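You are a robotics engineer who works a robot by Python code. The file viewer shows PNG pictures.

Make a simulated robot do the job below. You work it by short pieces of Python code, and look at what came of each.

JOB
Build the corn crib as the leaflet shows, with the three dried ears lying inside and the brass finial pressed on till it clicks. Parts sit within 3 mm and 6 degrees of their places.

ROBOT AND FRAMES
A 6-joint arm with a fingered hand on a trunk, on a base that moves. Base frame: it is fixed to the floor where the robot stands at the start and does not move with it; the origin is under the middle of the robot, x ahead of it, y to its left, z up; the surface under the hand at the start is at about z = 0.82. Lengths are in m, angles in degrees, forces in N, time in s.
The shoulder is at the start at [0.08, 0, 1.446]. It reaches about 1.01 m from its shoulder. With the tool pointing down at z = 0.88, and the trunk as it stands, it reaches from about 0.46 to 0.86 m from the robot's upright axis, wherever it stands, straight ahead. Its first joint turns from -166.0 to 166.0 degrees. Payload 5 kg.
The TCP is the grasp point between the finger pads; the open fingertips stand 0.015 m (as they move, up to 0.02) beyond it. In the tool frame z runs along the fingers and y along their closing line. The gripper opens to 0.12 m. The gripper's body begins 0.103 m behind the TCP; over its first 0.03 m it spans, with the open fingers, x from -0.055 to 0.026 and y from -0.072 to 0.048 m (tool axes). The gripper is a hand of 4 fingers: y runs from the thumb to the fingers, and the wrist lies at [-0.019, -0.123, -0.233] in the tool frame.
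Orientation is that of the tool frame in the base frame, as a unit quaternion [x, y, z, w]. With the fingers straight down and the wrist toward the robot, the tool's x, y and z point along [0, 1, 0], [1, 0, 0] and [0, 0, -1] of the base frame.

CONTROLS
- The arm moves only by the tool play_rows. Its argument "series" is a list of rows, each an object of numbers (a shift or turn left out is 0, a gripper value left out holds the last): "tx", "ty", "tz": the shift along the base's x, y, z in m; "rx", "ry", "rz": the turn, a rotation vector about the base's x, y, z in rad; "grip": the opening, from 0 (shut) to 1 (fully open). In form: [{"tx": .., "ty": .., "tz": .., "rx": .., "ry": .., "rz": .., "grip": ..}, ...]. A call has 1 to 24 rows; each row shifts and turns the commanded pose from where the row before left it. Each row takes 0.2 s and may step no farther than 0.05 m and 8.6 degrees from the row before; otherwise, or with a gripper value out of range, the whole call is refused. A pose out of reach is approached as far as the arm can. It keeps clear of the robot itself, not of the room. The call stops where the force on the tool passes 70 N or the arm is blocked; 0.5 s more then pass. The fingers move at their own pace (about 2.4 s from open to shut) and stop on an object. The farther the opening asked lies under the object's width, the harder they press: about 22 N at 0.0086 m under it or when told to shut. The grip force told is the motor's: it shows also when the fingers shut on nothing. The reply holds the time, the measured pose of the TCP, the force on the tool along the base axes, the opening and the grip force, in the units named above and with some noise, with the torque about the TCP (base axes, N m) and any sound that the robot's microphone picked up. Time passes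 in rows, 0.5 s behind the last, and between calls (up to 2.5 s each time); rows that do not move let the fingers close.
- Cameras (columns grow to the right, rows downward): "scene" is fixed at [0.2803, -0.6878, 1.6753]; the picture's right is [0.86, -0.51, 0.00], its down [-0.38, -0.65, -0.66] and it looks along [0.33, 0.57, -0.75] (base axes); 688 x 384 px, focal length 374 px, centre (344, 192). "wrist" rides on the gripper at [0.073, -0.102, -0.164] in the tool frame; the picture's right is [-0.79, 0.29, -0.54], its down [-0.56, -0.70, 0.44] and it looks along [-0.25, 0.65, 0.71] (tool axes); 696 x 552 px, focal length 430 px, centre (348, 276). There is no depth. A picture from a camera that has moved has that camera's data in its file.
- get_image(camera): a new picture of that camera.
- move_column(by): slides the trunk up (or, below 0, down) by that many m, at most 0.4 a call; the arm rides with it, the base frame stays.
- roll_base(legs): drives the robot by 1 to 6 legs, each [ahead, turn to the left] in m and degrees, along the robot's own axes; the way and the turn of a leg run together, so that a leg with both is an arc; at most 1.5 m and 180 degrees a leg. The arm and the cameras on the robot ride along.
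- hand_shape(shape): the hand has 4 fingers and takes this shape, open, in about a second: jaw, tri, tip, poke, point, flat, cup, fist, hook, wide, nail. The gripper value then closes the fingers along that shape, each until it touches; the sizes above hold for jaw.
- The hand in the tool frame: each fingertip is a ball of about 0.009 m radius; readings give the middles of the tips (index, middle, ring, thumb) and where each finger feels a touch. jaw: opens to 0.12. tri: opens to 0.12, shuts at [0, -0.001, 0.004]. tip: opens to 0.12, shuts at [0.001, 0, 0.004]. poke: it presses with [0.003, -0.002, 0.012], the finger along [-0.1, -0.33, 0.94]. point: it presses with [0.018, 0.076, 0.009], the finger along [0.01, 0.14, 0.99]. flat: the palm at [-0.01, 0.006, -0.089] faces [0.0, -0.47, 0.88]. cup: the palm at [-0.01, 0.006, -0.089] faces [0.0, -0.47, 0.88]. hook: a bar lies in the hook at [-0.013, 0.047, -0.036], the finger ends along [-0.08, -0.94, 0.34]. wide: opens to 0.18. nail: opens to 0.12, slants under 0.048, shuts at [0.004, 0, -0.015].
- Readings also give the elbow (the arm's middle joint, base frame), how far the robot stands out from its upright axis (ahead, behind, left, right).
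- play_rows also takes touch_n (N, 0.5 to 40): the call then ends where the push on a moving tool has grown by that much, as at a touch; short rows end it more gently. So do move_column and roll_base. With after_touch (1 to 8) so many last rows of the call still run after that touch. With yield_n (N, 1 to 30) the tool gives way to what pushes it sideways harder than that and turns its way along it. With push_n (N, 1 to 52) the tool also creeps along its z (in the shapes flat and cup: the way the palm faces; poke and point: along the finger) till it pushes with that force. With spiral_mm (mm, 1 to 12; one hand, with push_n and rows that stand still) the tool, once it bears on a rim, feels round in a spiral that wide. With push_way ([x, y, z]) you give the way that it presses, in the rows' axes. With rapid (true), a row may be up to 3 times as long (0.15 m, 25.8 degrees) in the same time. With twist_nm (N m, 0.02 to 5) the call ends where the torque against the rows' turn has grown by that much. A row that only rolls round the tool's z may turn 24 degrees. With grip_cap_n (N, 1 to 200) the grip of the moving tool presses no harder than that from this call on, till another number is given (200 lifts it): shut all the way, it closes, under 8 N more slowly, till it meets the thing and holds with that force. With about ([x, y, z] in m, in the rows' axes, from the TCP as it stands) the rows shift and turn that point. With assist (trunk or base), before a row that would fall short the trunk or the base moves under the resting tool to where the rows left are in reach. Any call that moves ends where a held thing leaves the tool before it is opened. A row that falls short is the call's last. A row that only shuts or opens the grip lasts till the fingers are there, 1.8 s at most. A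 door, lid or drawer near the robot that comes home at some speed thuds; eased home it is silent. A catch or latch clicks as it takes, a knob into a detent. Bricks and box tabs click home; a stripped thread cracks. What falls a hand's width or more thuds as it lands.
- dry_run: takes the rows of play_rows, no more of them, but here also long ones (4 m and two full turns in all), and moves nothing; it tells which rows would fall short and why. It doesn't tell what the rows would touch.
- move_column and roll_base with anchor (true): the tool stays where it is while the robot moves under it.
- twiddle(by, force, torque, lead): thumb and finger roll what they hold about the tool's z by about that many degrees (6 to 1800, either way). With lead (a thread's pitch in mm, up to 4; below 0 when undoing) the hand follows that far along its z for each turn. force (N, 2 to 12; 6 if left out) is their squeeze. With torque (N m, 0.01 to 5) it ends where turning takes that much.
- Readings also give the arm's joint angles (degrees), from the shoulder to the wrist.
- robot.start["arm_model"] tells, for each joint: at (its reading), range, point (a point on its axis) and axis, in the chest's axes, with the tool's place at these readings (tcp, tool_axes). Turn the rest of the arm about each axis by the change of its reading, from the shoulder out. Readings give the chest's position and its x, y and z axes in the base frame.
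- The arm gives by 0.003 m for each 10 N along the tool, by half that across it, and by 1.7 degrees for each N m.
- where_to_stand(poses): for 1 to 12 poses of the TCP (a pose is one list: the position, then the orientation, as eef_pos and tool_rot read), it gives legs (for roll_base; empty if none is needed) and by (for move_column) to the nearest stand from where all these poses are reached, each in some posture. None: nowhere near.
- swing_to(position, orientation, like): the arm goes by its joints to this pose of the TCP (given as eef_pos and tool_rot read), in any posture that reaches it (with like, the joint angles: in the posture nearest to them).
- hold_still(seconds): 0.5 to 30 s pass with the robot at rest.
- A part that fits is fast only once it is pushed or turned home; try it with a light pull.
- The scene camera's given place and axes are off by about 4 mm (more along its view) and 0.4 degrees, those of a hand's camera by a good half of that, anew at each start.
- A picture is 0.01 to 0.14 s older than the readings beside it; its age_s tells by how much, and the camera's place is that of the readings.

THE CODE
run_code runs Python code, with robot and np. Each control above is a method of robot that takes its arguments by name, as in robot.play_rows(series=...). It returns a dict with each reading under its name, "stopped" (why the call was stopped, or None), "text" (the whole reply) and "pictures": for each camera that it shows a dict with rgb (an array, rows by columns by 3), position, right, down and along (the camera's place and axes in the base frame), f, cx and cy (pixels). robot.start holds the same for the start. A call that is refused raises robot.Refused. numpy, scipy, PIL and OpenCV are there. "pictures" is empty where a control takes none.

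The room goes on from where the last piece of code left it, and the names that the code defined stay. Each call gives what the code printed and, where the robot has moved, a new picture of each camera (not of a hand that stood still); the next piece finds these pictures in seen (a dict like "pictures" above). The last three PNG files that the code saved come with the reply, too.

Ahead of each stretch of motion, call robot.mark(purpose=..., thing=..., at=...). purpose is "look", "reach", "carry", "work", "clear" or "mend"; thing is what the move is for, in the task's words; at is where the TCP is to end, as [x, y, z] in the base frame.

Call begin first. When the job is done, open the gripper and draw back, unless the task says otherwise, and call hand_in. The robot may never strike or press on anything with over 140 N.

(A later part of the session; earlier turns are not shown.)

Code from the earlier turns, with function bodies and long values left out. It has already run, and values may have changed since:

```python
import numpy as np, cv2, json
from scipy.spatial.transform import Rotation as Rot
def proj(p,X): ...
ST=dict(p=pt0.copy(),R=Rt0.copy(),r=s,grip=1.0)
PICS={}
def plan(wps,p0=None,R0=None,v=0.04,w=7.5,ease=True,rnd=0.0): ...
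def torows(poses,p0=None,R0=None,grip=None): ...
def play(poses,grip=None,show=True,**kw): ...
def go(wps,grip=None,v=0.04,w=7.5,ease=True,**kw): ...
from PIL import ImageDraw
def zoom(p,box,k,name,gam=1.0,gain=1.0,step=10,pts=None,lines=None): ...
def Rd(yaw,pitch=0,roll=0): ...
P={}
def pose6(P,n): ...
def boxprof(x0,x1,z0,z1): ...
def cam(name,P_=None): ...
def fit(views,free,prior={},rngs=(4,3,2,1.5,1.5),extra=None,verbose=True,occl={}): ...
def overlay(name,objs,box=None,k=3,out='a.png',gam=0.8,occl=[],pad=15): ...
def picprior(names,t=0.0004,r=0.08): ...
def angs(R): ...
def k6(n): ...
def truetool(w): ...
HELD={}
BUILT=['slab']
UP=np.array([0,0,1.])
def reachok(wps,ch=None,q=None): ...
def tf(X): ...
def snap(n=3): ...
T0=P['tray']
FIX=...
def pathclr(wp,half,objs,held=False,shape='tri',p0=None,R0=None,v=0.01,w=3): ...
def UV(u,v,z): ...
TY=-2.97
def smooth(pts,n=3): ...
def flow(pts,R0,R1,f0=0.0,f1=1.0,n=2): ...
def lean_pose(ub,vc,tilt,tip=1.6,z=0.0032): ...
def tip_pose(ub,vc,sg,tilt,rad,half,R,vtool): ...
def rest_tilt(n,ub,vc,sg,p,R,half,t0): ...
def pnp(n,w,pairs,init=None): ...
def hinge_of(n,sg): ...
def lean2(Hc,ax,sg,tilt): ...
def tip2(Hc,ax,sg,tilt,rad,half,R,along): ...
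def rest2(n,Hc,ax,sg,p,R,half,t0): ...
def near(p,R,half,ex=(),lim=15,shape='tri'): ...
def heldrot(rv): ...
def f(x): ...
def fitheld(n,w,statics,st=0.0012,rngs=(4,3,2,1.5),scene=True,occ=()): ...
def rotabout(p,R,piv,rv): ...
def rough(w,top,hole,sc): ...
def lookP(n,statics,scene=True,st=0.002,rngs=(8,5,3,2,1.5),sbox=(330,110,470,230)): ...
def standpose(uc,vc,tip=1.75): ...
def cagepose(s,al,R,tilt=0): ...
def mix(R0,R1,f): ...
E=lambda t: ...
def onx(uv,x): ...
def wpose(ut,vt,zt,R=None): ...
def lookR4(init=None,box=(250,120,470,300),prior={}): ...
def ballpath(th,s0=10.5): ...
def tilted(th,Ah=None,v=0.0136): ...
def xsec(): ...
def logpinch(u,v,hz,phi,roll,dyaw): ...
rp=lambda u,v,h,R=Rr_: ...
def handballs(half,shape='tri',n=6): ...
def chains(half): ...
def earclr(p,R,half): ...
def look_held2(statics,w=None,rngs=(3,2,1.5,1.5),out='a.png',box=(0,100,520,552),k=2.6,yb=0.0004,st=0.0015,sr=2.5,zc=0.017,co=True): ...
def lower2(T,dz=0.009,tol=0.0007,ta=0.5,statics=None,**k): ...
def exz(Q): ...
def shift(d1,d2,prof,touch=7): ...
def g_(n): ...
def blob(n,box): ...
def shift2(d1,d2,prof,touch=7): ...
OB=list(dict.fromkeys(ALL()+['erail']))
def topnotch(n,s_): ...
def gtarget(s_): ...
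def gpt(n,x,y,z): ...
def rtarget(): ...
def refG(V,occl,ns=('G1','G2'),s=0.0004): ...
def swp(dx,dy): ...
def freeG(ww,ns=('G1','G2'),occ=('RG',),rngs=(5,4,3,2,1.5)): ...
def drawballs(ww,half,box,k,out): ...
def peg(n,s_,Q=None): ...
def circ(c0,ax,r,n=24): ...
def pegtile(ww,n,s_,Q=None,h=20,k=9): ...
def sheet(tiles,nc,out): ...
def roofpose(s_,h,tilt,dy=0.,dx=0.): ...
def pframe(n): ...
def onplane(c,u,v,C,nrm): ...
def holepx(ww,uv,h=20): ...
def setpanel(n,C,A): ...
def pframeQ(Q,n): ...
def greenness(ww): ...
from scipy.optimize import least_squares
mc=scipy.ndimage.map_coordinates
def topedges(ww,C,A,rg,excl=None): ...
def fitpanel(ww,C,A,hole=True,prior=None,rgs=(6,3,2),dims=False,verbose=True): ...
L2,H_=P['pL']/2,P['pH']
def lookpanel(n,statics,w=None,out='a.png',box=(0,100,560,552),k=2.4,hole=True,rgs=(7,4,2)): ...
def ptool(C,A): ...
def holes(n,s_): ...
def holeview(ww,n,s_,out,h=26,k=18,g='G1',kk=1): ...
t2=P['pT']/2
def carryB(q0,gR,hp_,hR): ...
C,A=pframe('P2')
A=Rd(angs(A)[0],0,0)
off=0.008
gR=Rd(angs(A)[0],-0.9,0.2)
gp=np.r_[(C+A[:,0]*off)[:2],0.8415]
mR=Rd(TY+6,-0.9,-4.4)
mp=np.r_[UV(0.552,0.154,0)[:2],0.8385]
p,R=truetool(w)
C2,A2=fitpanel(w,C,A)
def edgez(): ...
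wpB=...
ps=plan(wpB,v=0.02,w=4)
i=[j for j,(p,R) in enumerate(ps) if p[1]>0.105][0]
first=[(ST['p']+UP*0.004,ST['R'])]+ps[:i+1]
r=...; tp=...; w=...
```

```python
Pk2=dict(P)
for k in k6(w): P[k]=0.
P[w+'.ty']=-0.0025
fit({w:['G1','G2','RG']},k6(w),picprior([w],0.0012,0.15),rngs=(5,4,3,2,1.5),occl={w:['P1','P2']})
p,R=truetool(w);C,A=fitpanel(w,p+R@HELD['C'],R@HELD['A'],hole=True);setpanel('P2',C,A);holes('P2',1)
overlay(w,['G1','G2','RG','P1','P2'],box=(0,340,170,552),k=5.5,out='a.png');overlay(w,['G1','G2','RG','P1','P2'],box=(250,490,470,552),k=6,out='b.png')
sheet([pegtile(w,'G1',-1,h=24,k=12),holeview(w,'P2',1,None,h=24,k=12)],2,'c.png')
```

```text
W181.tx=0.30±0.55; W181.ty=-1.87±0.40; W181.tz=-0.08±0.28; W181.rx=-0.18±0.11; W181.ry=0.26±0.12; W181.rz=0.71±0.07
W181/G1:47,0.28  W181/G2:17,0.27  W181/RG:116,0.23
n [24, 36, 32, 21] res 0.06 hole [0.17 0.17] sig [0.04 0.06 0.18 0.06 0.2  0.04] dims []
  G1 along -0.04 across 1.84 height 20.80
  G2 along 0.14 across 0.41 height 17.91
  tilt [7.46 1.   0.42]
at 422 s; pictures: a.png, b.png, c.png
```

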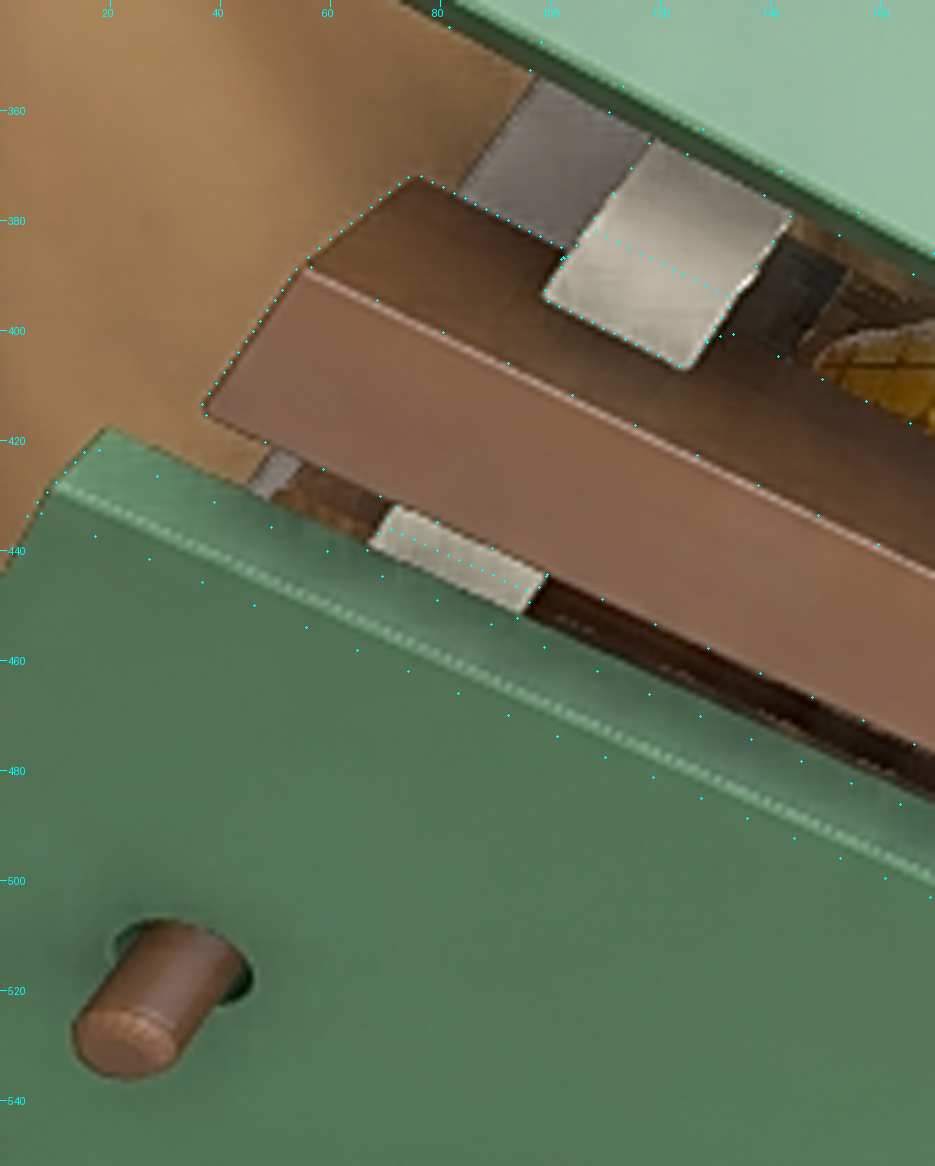

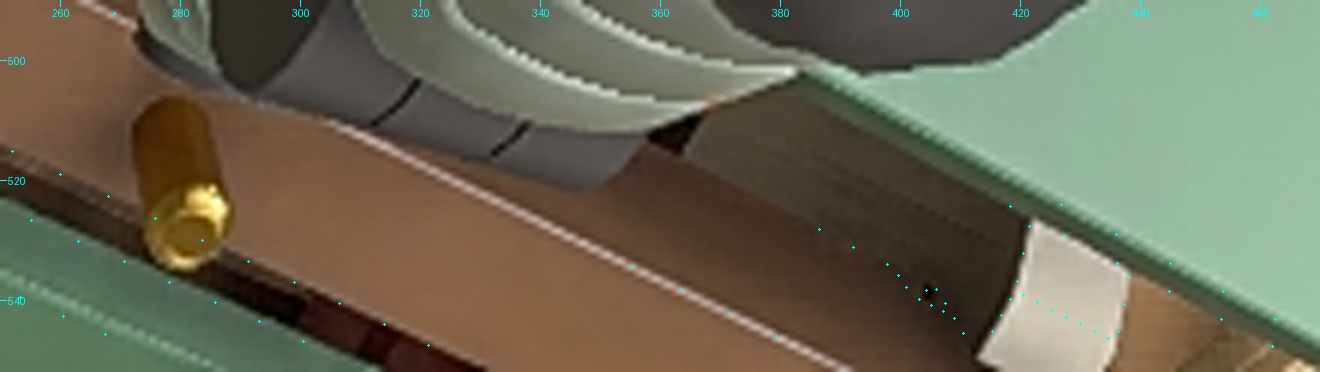

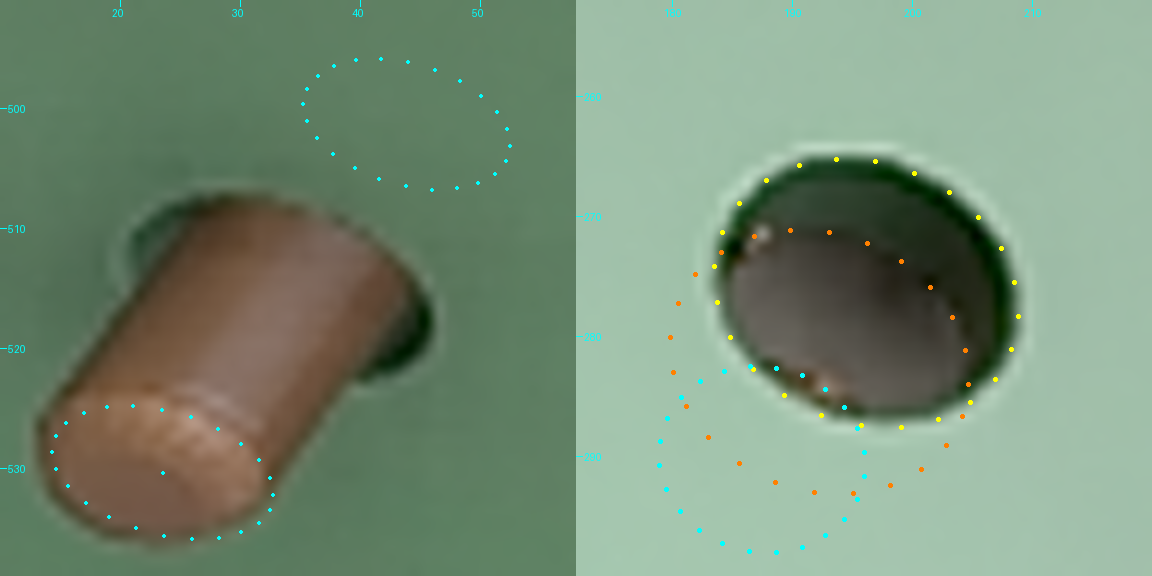

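```python
HELD['C']=(C-p)@R;HELD['A']=R.T@A;ST['p'],ST['R']=p,R
ps=[ptool(*roofpose(1,h,7.5,dy=0.0003)) for h in(0.018,0.0158,0.0140,0.0124,0.0108,0.009,0.0075)]
print(near(*ps[-1],53,ex=['P2'],lim=12));kprev={k[len(w):]:P[k] for k in k6(w)}
r=play(ps,touch_n=2.5)
w=snap();P.update({w+k:v for k,v in kprev.items()});p,R=truetool(w);setpanel('P2',p+R@HELD['C'],R@HELD['A'])
fit({w:['G1','G2','RG']},k6(w),{w+k:(v,0.001 if '.t' in k else 0.15) for k,v in kprev.items()},rngs=(5,4,3,2,1.5),occl={w:['P1','P2']})
p,R=truetool(w);C,A=fitpanel(w,p+R@HELD['C'],R@HELD['A'],hole=False);setpanel('P2',C,A);holes('P2',1);HELD['C']=(C-p)@R;HELD['A']=R.T@A;ST['p'],ST['R']=p,R
sheet([holeview(w,'P2',1,None,h=24,k=12),holeview(w,'P2',1,None,h=24,k=12,g='G2',kk=-1)],2,'a.png')
```

```text
{'RG': 4.7}
t=424.0 p=[0.7376, 0.3613, 0.9637] F=[-1.1, -0.9, -1.1] T=[0.04, 0.01, 0.05] w=0.085 gf=10.6 q=[-30.0, 63.2, 0.0, 31.2, -1.2, -93.4, 5.5] stop=None | touch: [[0.0109, 0.0451, 0.0052], [-0.0116, 0.0454, 0.0045], -, [0.0003, -0.0466, 0.0028]] ; joints allow a turn about the tool's z of: [20.0, -20.0]
W182 [0.7377 0.3618 0.9633] [23.61 35.7  -1.36]
W182.tx=0.95±0.50; W182.ty=-0.94±0.36; W182.tz=0.77±0.26; W182.rx=-0.21±0.10; W182.ry=0.34±0.11; W182.rz=0.76±0.07
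W182/G1:48,0.28  W182/G2:15,0.37  W182/RG:119,0.15
n [24, 36, 32, 21] res 0.07 hole None sig [0.04 0.06 0.22 0.07 0.23 0.05] dims []
  G1 along -0.29 across 0.87 height 9.74
  G2 along -0.12 across -0.45 height 7.40
  tilt [7.56 0.82 0.39]
at 424 s; pictures: scene, wrist, a.png
```

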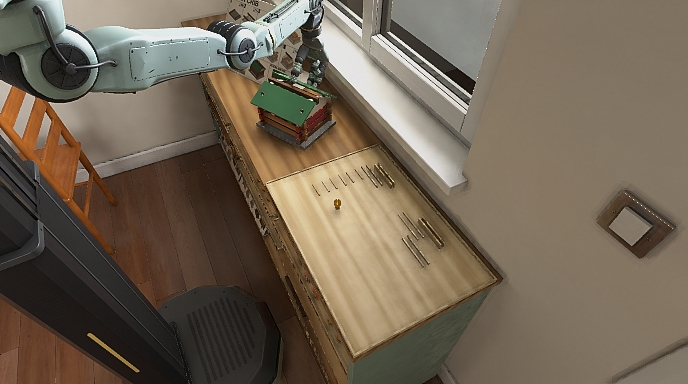

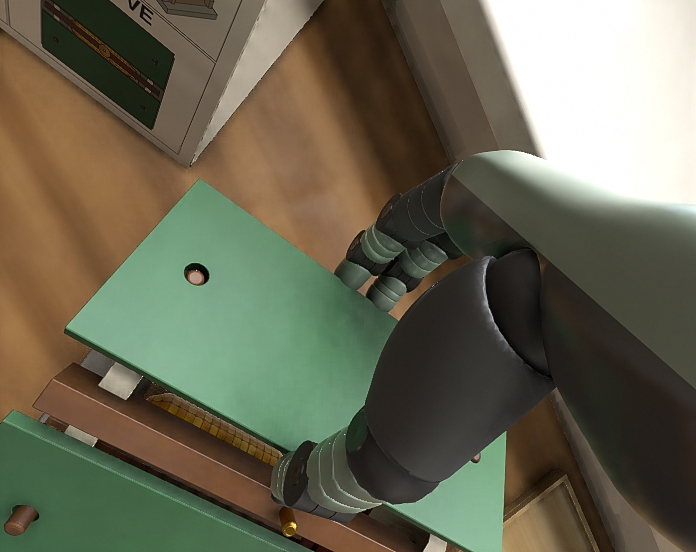

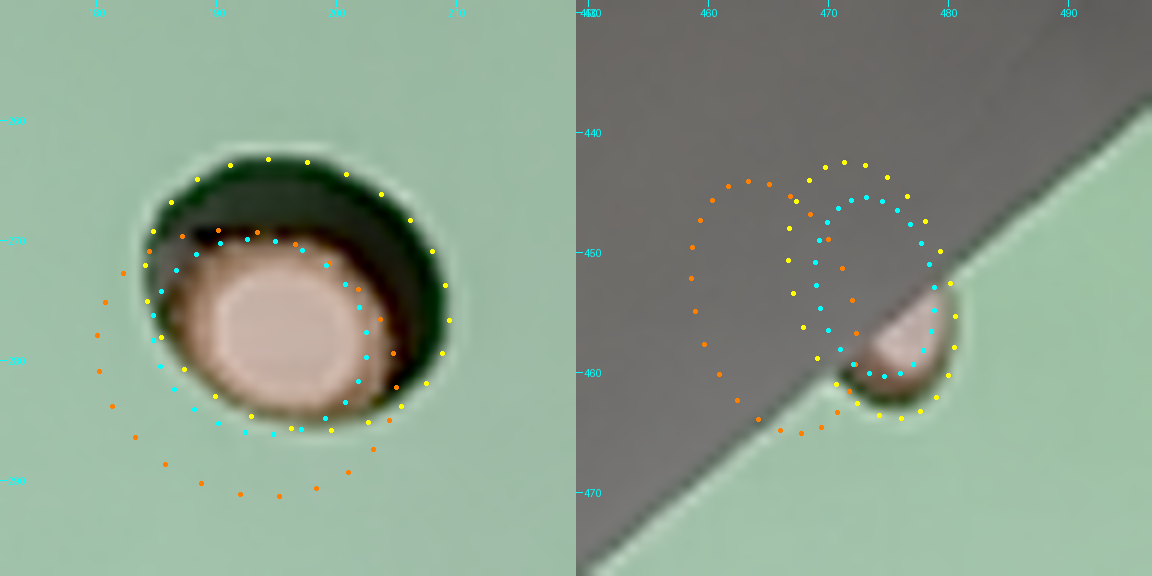

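```python
p1,R1=ptool(*roofpose(1,0.0062,7.5,dy=0.0004));p2=p1+R1[:,1]*0.0015;print(near(p1,R1,53,ex=['P2'],lim=12),near(p2,R1,58,ex=['P2'],lim=12))
r=play([(0.5*(ST['p']+p1),mix(ST['R'],R1,0.5)),(p1,R1)],touch_n=2.5)
p1,R1=ST['p'].copy(),ST['R'].copy();p2=p1+R1[:,1]*0.0015
robot.mark(purpose='clear',thing='green roof panel',at=(p2-R1[:,2]*0.02).tolist())
r=play([(p1,R1),(p1,R1),(p2,R1),(p2,R1)],grip=0.815);print(r['fingertips'])
w=snap();P.update({w+k:v for k,v in kprev.items()});C,A=roofpose(1,0.0005,0,dx=0.0016);setpanel('P2',C,A)
fit({w:['G1','G2','RG']},k6(w),{w+k:(v,0.001 if '.t' in k else 0.15) for k,v in kprev.items()},rngs=(5,4,3,2,1.5),occl={w:['P1','P2']},verbose=False)
ST['p'],ST['R']=truetool(w);C,A=fitpanel(w,C,A,hole=False);setpanel('P2',C,A);holes('P2',1);overlay(w,['G1','G2','RG','P2'],box=(0,100,600,552),k=2.3,occl=['P1'])
```

```text
{'RG': 3.2} {'RG': 2.3}
t=424.7 p=[0.737, 0.3589, 0.9622] F=[-0.8, -0.9, 0.4] T=[0.05, -0.01, 0.01] w=0.0849 gf=10.5 q=[-30.2, 62.2, 0.0, 33.2, -1.6, -94.0, 5.1] stop=None | touch: [[0.0108, 0.0451, 0.0053], [-0.0109, 0.0454, 0.0057], -, [0.001, -0.0468, 0.0028]] ; joints allow a turn about the tool's z of: [20.0, -20.0]
t=426.6 p=[0.7391, 0.36, 0.9602] F=[0.0, -1.1, -0.6] T=[0.0, 0.0, 0.01] w=0.0966 gf=0.1 q=[-30.2, 62.5, 0.0, 32.2, -1.6, -93.4, 5.1] stop=None | joints allow a turn about the tool's z of: [20.0, -20.0]
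[[0.0113, 0.0584, 0.005], [-0.0109, 0.0573, 0.0057], [-0.0329, -0.0089, -0.0657], [0.0007, -0.06, 0.003]]
W183 [0.7387 0.3608 0.9601] [23.74 35.39 -1.89]
n [24, 34, 32, 18] res 0.06 hole None sig [0.05 0.06 0.2  0.06 0.31 0.06] dims []
  G1 along 0.34 across 1.00 height 1.03
  G2 along 0.49 across 0.21 height 0.60
  tilt [-0.37  0.14  0.26]
at 427 s; pictures: scene, wrist, a.png
```

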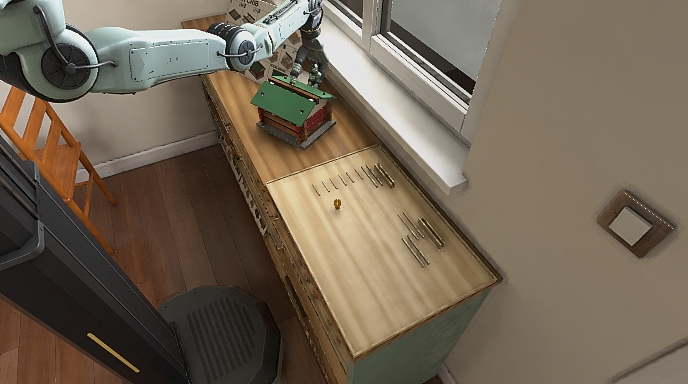

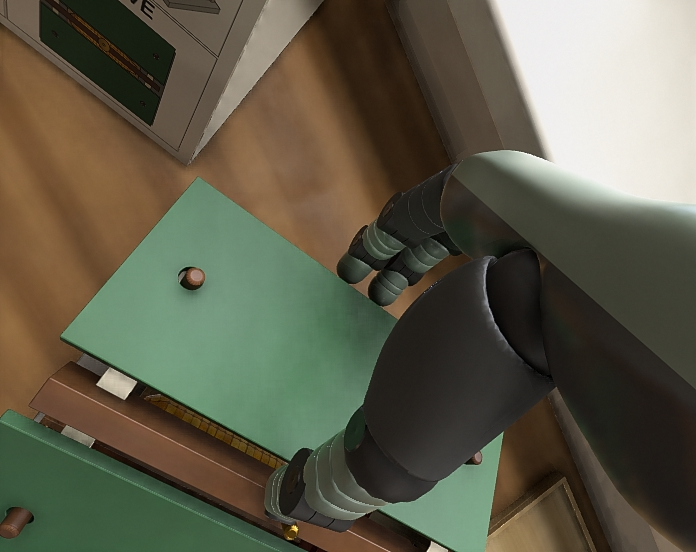

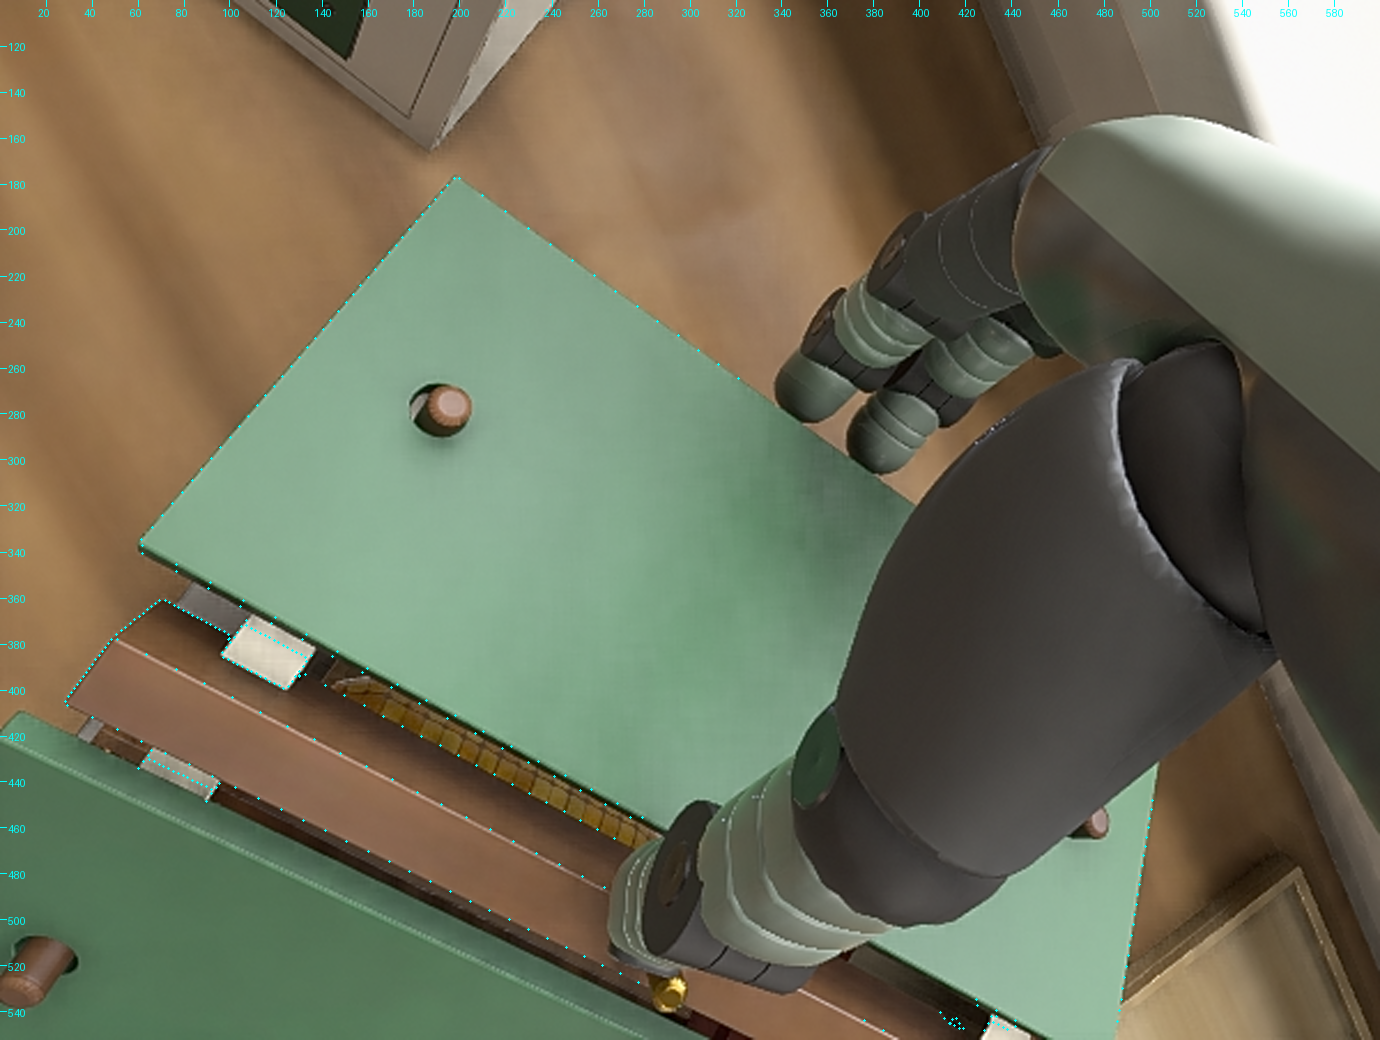

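```python
BUILT.append('P2')
F0=np.array([0.619,-0.087,0.85]);cand=[]
for k in PICS:
    if k[0]!='W': continue
    c=cam(k);d=(F0-c['position'])@c['along']
    if d<0.05: continue
    u,v=proj(c,F0[None])[0]
    if 25<u<670 and 25<v<530 and ('mask' not in PICS[k] or PICS[k]['mask'][int(v),int(u)]>0): cand.append((round(d,3),k,int(u),int(v),round(np.degrees(np.arcsin(-(F0-c['position'])[2]/np.linalg.norm(F0-c['position']))))))
cand.sort();print(cand)
tl=[]
for d,k,u,v,el in cand[:8]:
    h=int(0.034*430/d);I=zoom(PICS[k],(u-h,v-h,u+h,v+h),340/(2*h),None,gam=0.7,step=20);ImageDraw.Draw(I).text((150,325),k+' %d'%el,fill=(255,255,255));tl.append(I)
sheet(tl,4,'a.png')
```

```text
[(np.float64(0.188), 'W27', 432, 511, 47), (np.float64(0.238), 'W40', 479, 442, 37), (np.float64(0.248), 'W4', 256, 491, 68), (np.float64(0.25), 'W26', 330, 519, 59), (np.float64(0.376), 'W180', 438, 519, 46)]
at 427 s; pictures: a.png
```

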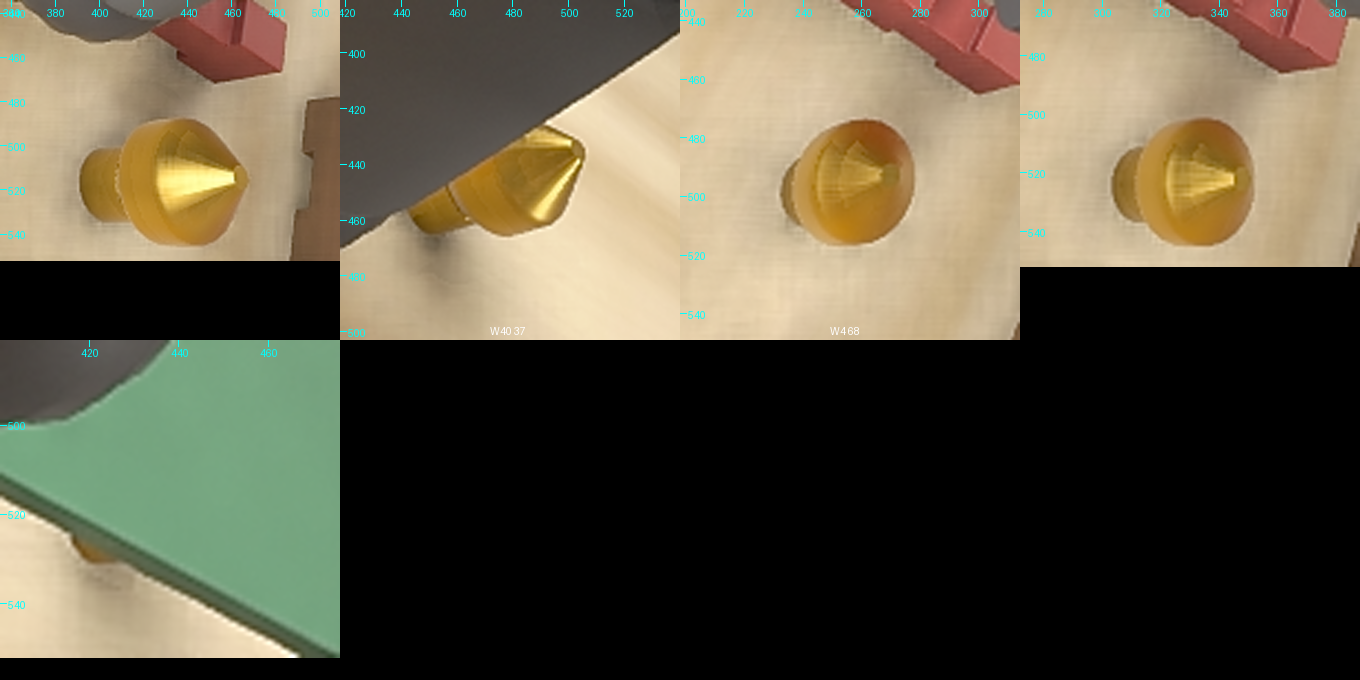

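```python
tl=[]
for k in('W27','W40','W99','W100','W102','W103'):
    c=cam(k);u,v=proj(c,F0[None])[0];d=(F0-c['position'])@c['along'];print(k,round(d,3),int(u),int(v),round(np.degrees(np.arcsin(-(F0-c['position'])[2]/np.linalg.norm(F0-c['position'])))))
    h=int(0.027*430/d);tl.append(zoom(PICS[k],(u-h,v-h,u+h,v+h),450/(2*h),None,gam=0.7,step=10))
sheet(tl,3,'a.png')
sheet([zoom(PICS['W181'],(262,495,302,545),12,None,gam=0.7),zoom(PICS['W171'],(340,265,380,305),12,None,gam=0.6),zoom(PICS['W156'],(335,345,375,385),12,None,gam=0.6)],3,'b.png')
LF=[k for k in PICS if k[0]=='W'];X=np.array([0.66,0.56,0.87]);o=[]
for k in LF:
    c=cam(k);d=(X-c['position'])@c['along']
    if d>0.05:
        u,v=proj(c,X[None])[0]
        if 40<u<420 and 40<v<500: o.append((round(d,2),k,int(u),int(v)))
print(sorted(o)[:12])
```

```text
W27 0.188 432 511 47
W40 0.238 479 442 37
W99 0.215 420 442 50
W100 0.207 429 438 49
W102 0.269 498 535 45
W103 0.274 483 545 46
[(np.float64(0.26), 'W49', 110, 67), (np.float64(0.28), 'W50', 97, 108), (np.float64(0.51), 'W1', 268, 318)]
at 427 s; pictures: a.png, b.png
```

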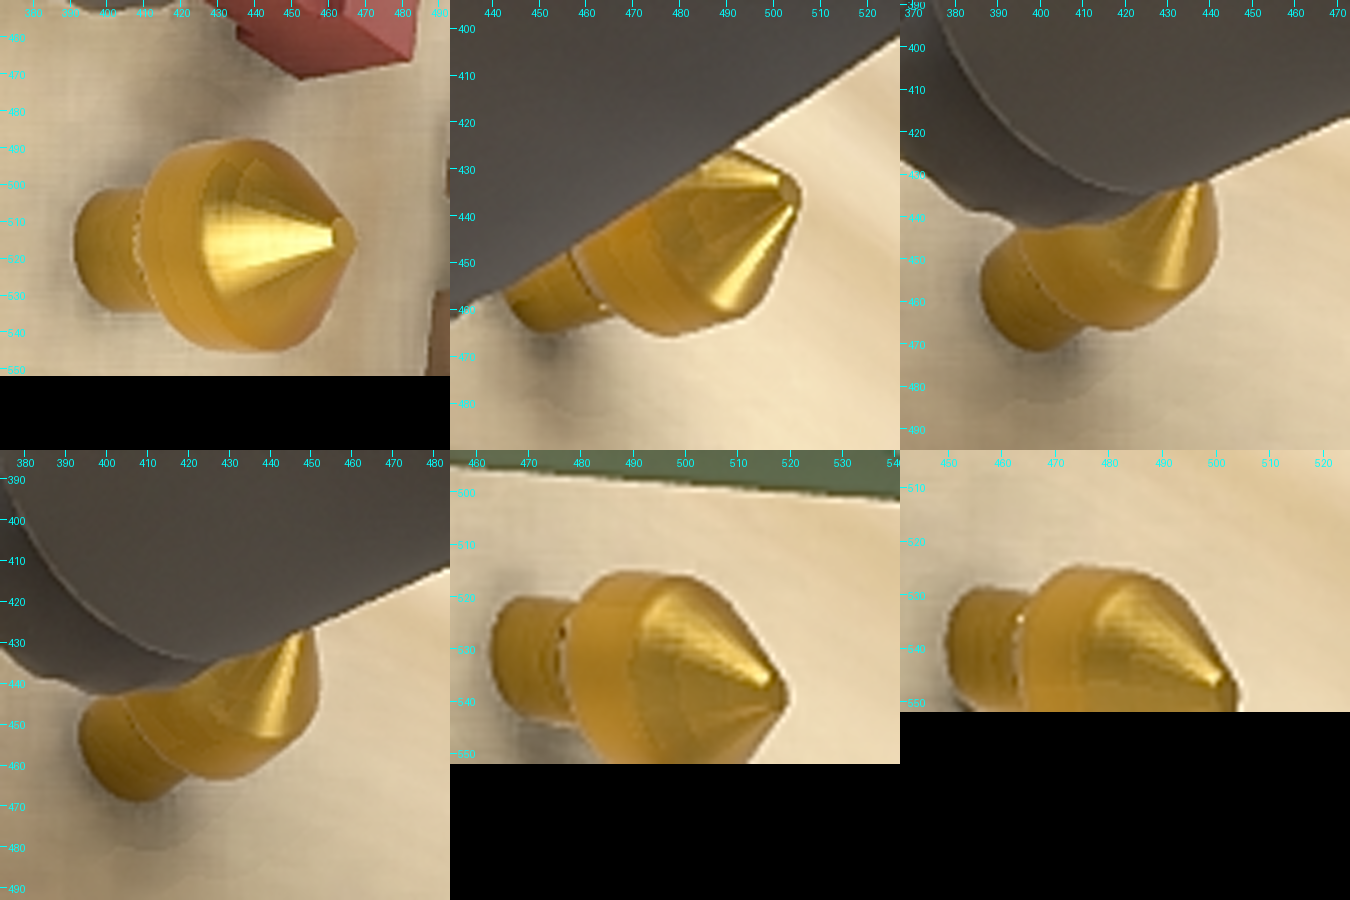

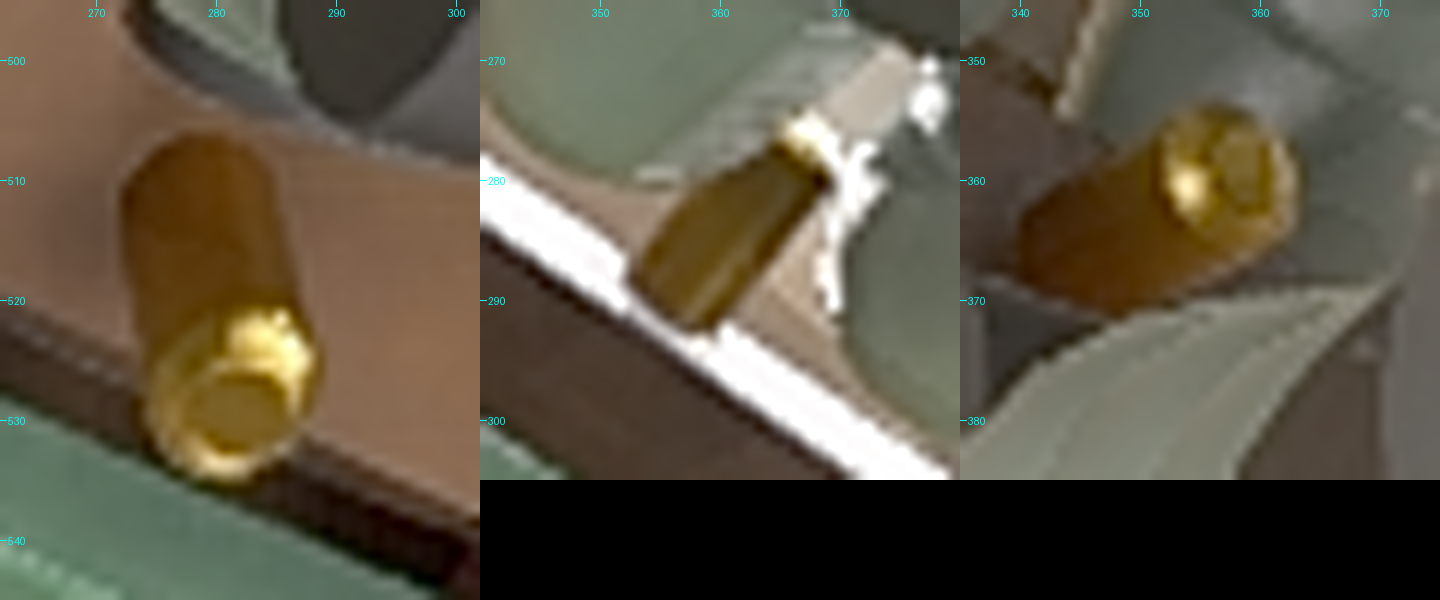

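```python
from scipy.spatial import ConvexHull
FN=dict(rs=7.,h1=14.,z1=20.,z2=28.,rb=11.2,zt=41.,rt=2.)
def finrings(F): return [[(F['rs'],0),(F['rs'],F['h1'])],[(F['rs'],F['h1']),(F['rb'],F['z1']),(F['rb'],F['z2']),(F['rt'],F['zt'])]]
def finpolys(c,b,ax,F):
    out=[]
    for part in finrings(F):
        q=proj(c,np.concatenate([circ(b+ax*z/1000,ax,r/1000,48) for r,z in part]));out.append(q[ConvexHull(q).vertices])
    return out
def sdconv(poly,q):
    e=np.roll(poly,-1,0)-poly;n=np.stack([e[:,1],-e[:,0]],1)/np.linalg.norm(e,axis=1)[:,None]
    if ((poly.mean(0)-poly[0])@n[0])>0: n=-n
    return ((q[:,None]-poly[None])*n[None]).sum(2).max(1)
def goldedge(ww,b,ax,F,rg=4,thr=None):
    c=cam(ww);a=np.asarray(PICS[ww]['rgb'],float)+4;S=(a[...,0]-a[...,2])/(a[...,0]+a[...,2]);L=a.sum(2);pl=finpolys(c,b,ax,F);out=[]
    for i,poly in enumerate(pl):
        cl=np.r_[poly,poly[:1]];s_=np.r_[0,np.cumsum(np.linalg.norm(np.diff(cl,axis=0),axis=1))]
        for t_ in np.arange(0,s_[-1],1.5):
            j=min(np.searchsorted(s_,t_,'right')-1,len(poly)-1);e=(cl[j+1]-cl[j]);q=cl[j]+e*(t_-s_[j])/(s_[j+1]-s_[j]);n=np.array([e[1],-e[0]])/np.linalg.norm(e)
            if n@(q-poly.mean(0))<0: n=-n
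            if sdconv(pl[1-i],q[None])[0]<1.5: continue
            d=np.arange(-rg-2,rg+2,0.2);U=q+np.outer(d,n)
            if U.min()<1 or U[:,0].max()>694 or U[:,1].max()>550: continue
            y=mc(S,[U[:,1]-.5,U[:,0]-.5],order=1);l=mc(L,[U[:,1]-.5,U[:,0]-.5],order=1);yi,yo=y[:6].mean(),y[-6:].mean()
            if yi-yo<0.15 or (thr and (yo<thr[0] or l[-6:].mean()<thr[1])): continue
            k=np.where(y>(yi+yo)/2)[0][-1]
            if k<len(d)-1: out.append(q+n*(d[k]+0.2*(y[k]-(yi+yo)/2)/(y[k]-y[k+1])))
    return np.array(out)
views=['W27','W26','W4','W102','W103','W40','W99','W100'];keys=list(FN);b0=np.array([0.619,-0.087,T0]);offs={v:np.zeros(2) for v in views}
for rg in(6,4,3,2):
    E={v:goldedge(v,b0+np.r_[offs[v],0],UP,FN,rg,thr=(0.08,330)) for v in views}
    def f(x):
        F=dict(zip(keys,x[:7]));r=[]
        for i,v in enumerate(views):
            if len(E[v]): pl=finpolys(cam(v),np.r_[b0[:2]+(x[7:9]+x[9+2*i:11+2*i])/1000,T0],UP,F);r+=list(np.minimum(sdconv(pl[0],E[v]),sdconv(pl[1],E[v]))/0.5)
        return np.r_[r,x[9:]/0.8,(x[1]-14)/3]
    s=least_squares(f,np.r_[[FN[k] for k in keys],0,0,np.concatenate([offs[v]*1000 for v in views])],loss='soft_l1');FN=dict(zip(keys,s.x[:7]));b0[:2]+=s.x[7:9]/1000;offs={v:s.x[9+2*i:11+2*i]/1000 for i,v in enumerate(views)}
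print({k:round(v,2) for k,v in FN.items()},b0,{v:(offs[v]*1000).round(1).tolist() for v in views},np.median(abs(s.fun))*0.5)
def fintile(ww,b,ax,h=0.028,size=450):
    c=cam(ww);m=b+ax*0.02;u,v=proj(c,m[None])[0];hh=int(h*430/((m-c['position'])@c['along']));box=(int(u)-hh,int(v)-hh,int(u)+hh,int(v)+hh);k=size/(2*hh);I=zoom(PICS[ww],box,k,None,gam=0.7,step=10);D=ImageDraw.Draw(I)
    for poly in finpolys(c,b,ax,FN):
        for u,v in poly[::2]: a_,b_=(u-max(0,box[0]))*k,(v-max(0,box[1]))*k;D.ellipse([a_-1.2,b_-1.2,a_+1.2,b_+1.2],fill=(0,255,255))
    return I
sheet([fintile(v,b0+np.r_[offs[v],0],UP) for v in('W27','W26','W102','W40','W99','W4')],3,'a.png')
```

```text
{'rs': np.float64(6.54), 'h1': np.float64(14.0), 'z1': np.float64(17.97), 'z2': np.float64(27.47), 'rb': np.float64(10.51), 'zt': np.float64(39.28), 'rt': np.float64(2.11)} [ 0.6182 -0.0852  0.8283] {'W27': [-0.2, -0.3], 'W26': [-0.1, -0.2], 'W4': [-0.4, -0.4], 'W102': [0.3, 1.2], 'W103': [0.3, 1.0], 'W40': [-0.3, -0.3], 'W99': [0.2, -0.1], 'W100': [0.2, -0.1]} 0.16817618310118032
at 427 s; pictures: a.png
```

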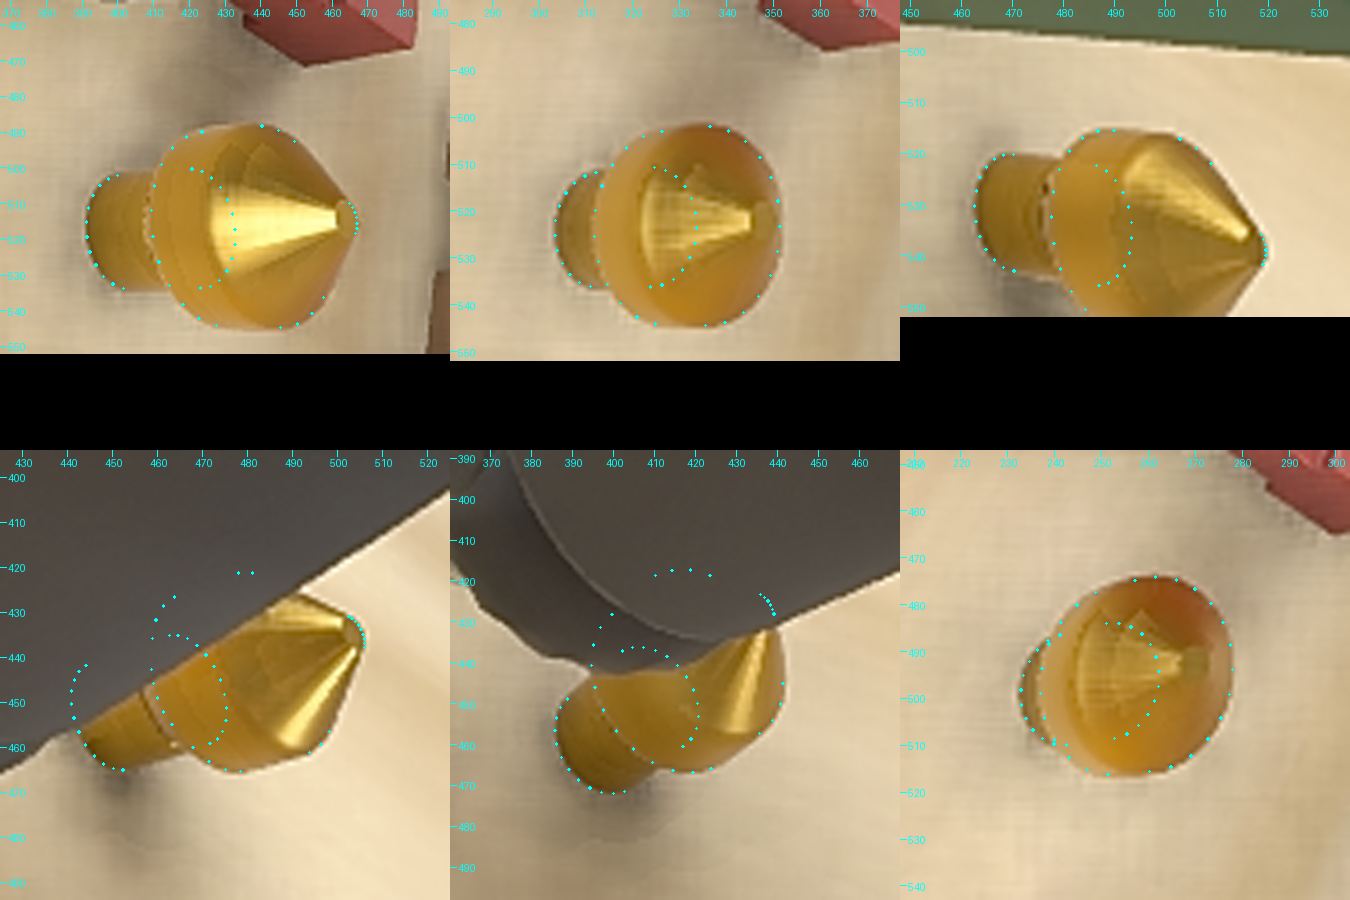

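```python
def pintile(ww,h=16,k=14,Q=None):
    c=cam(ww);R,t=pose6(P,'RG');b=t+R@np.r_[PIN[:2],P['rh']];t_=b+R[:,2]*PIN[2];m=proj(c,((b+t_)/2)[None])[0];box=(int(m[0])-h,int(m[1])-h,int(m[0])+h,int(m[1])+h)
    I=zoom(PICS[ww],box,k,None,gam=0.7,step=10);D=ImageDraw.Draw(I)
    for u,v in proj(c,np.r_[circ(b,t_-b,0.0025),circ(t_-R[:,2]*0.0015,t_-b,0.0025),circ(t_,t_-b,0.00125,12)]): a_,b_=(u-box[0])*k,(v-box[1])*k;D.ellipse([a_-1.5,b_-1.5,a_+1.5,b_+1.5],fill=(0,255,255))
    return I
PIN=np.array([0,0,0.012]);sheet([pintile('W181',20,11),pintile('W171',20,11),pintile('W165',20,11)],3,'b.png')
FIX['finial']=[(boxprof(b0[0]-0.0105,b0[0]+0.0105,0.82,T0+0.0393),b0[1]-0.0105,b0[1]+0.0105,np.eye(3),np.zeros(3))]
gR=Rd(-5);gp=b0+UP*0.0295-gR[:,1]*0.002;hv=gp+UP*0.028;p0,R0=ST['p'].copy(),ST['R'].copy()
q1=p0-R0[:,2]*0.012;pts=np.array(smooth([q1,p0-R0[:,2]*0.04+UP*0.01,np.r_[0.725,0.29,1.035],np.r_[0.65,0.10,1.0],np.r_[hv[0]+0.003,hv[1]+0.02,0.925],hv],2));wp=[(q1,R0)]
y0,pi0,r0=angs(R0)
for p in pts[1:]:
    fy=np.clip((0.36-p[1])/0.38,0,1);wp.append((p,Rd(y0+(-5-y0)*fy,np.interp(p[1],[0.0,0.12,0.2,0.27,0.335,0.36],[0,0,4,12,26,pi0]),r0*(1-fy))))
wp[-1]=(hv,gR);ok=reachok(wp+[(gp,gR)]);o=pathclr(wp[:6],58,OB);o2=pathclr(wp[5:],27,OB,p0=wp[4][0],R0=wp[4][1]);o3=pathclr(wp[5:],58,OB,p0=wp[4][0],R0=wp[4][1])
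rows=torows(plan(wp+[(gp,gR)],v=0.035,w=6));print(len(rows));r=robot.dry_run(series=rows[:24]);print(r['text'][:100])
```

```text
ik err 0.0 qmin [ -30.   -1.   20.   -6. -108.  -10.] qmax [ 16.  70. 127.   6. -79.   6.] end [ 16.  -1. 117.   6. -79. -10.]
hand {'P2': (5.2, 0.0), 'RG': (9.9, 0.0)}
hand {'RG': (22.4, 0.27), 'finial': (8.2, 1.0)}
hand {'P2': (23.6, 0.29), 'RG': (21.4, 0.29)}
19
every row is in reach
fingertips at the last pose, as now bent (base frame): [[0.674, -0.079, 0.853]
at 427 s; pictures: scene, wrist, b.png
```

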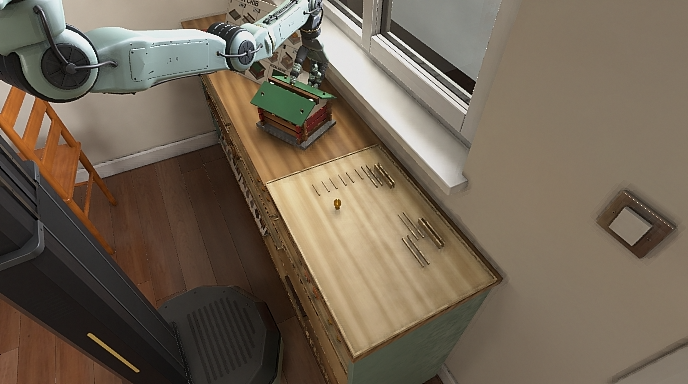

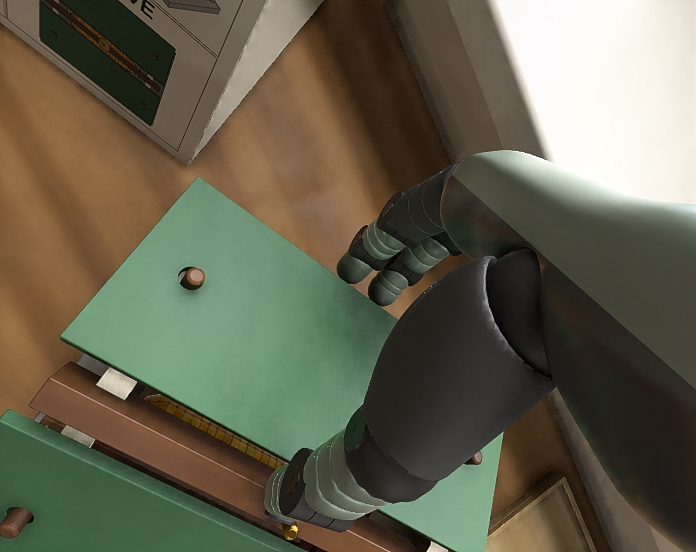

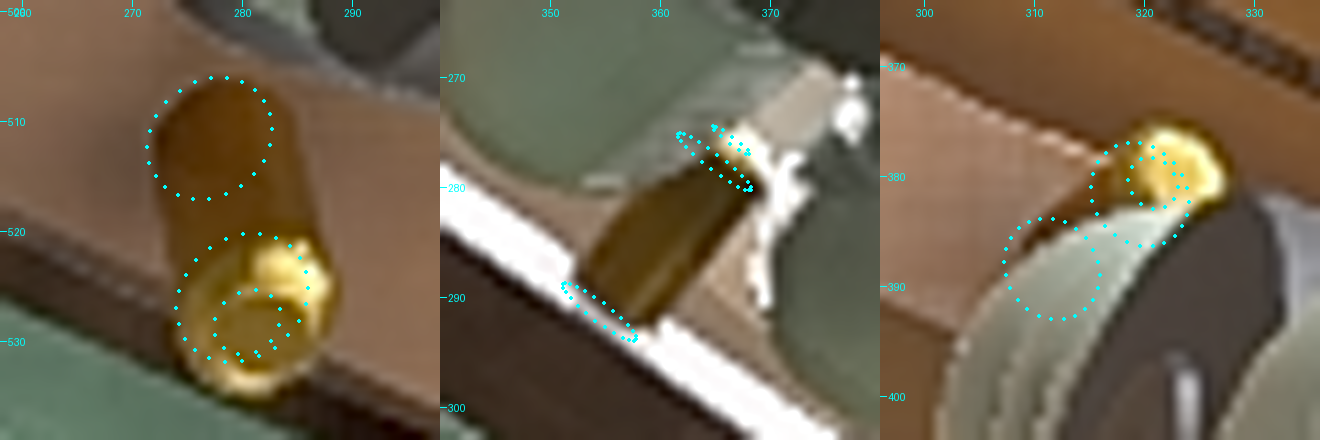

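```python
ps=plan(wp,v=0.03,w=5.5);ps=[(p0-R0[:,2]*0.004,R0)]+ps;print(len(ps))
robot.mark(purpose='reach',thing='brass finial',at=gp.tolist())
r=play(ps,grip=[None]*5+[0.3]+[None]*(len(ps)-6))
w=snap();ST['p'],ST['R']=truetool(w);print(ST['r']['fingertips'])
fintile(w,b0,UP,size=900).save('a.png')
```

```text
22
t=431.8 p=[0.6158, -0.0875, 0.885] F=[-0.6, 0.5, 0.8] T=[0.02, -0.03, -0.01] w=0.0341 gf=0.0 q=[15.7, 0.5, 0.0, 120.2, 6.6, -84.8, -10.2] stop=None | joints allow a turn about the tool's z of: [80.0, -70.0]
W184 [ 0.6152 -0.0864  0.8849] [-4.19  0.51 -0.46]
[[0.0105, 0.0269, 0.0047], [-0.0112, 0.0265, 0.0052], [-0.0331, -0.0096, -0.0647], [-0.0009, -0.0283, 0.0049]]
at 432 s; pictures: scene, wrist, a.png
```

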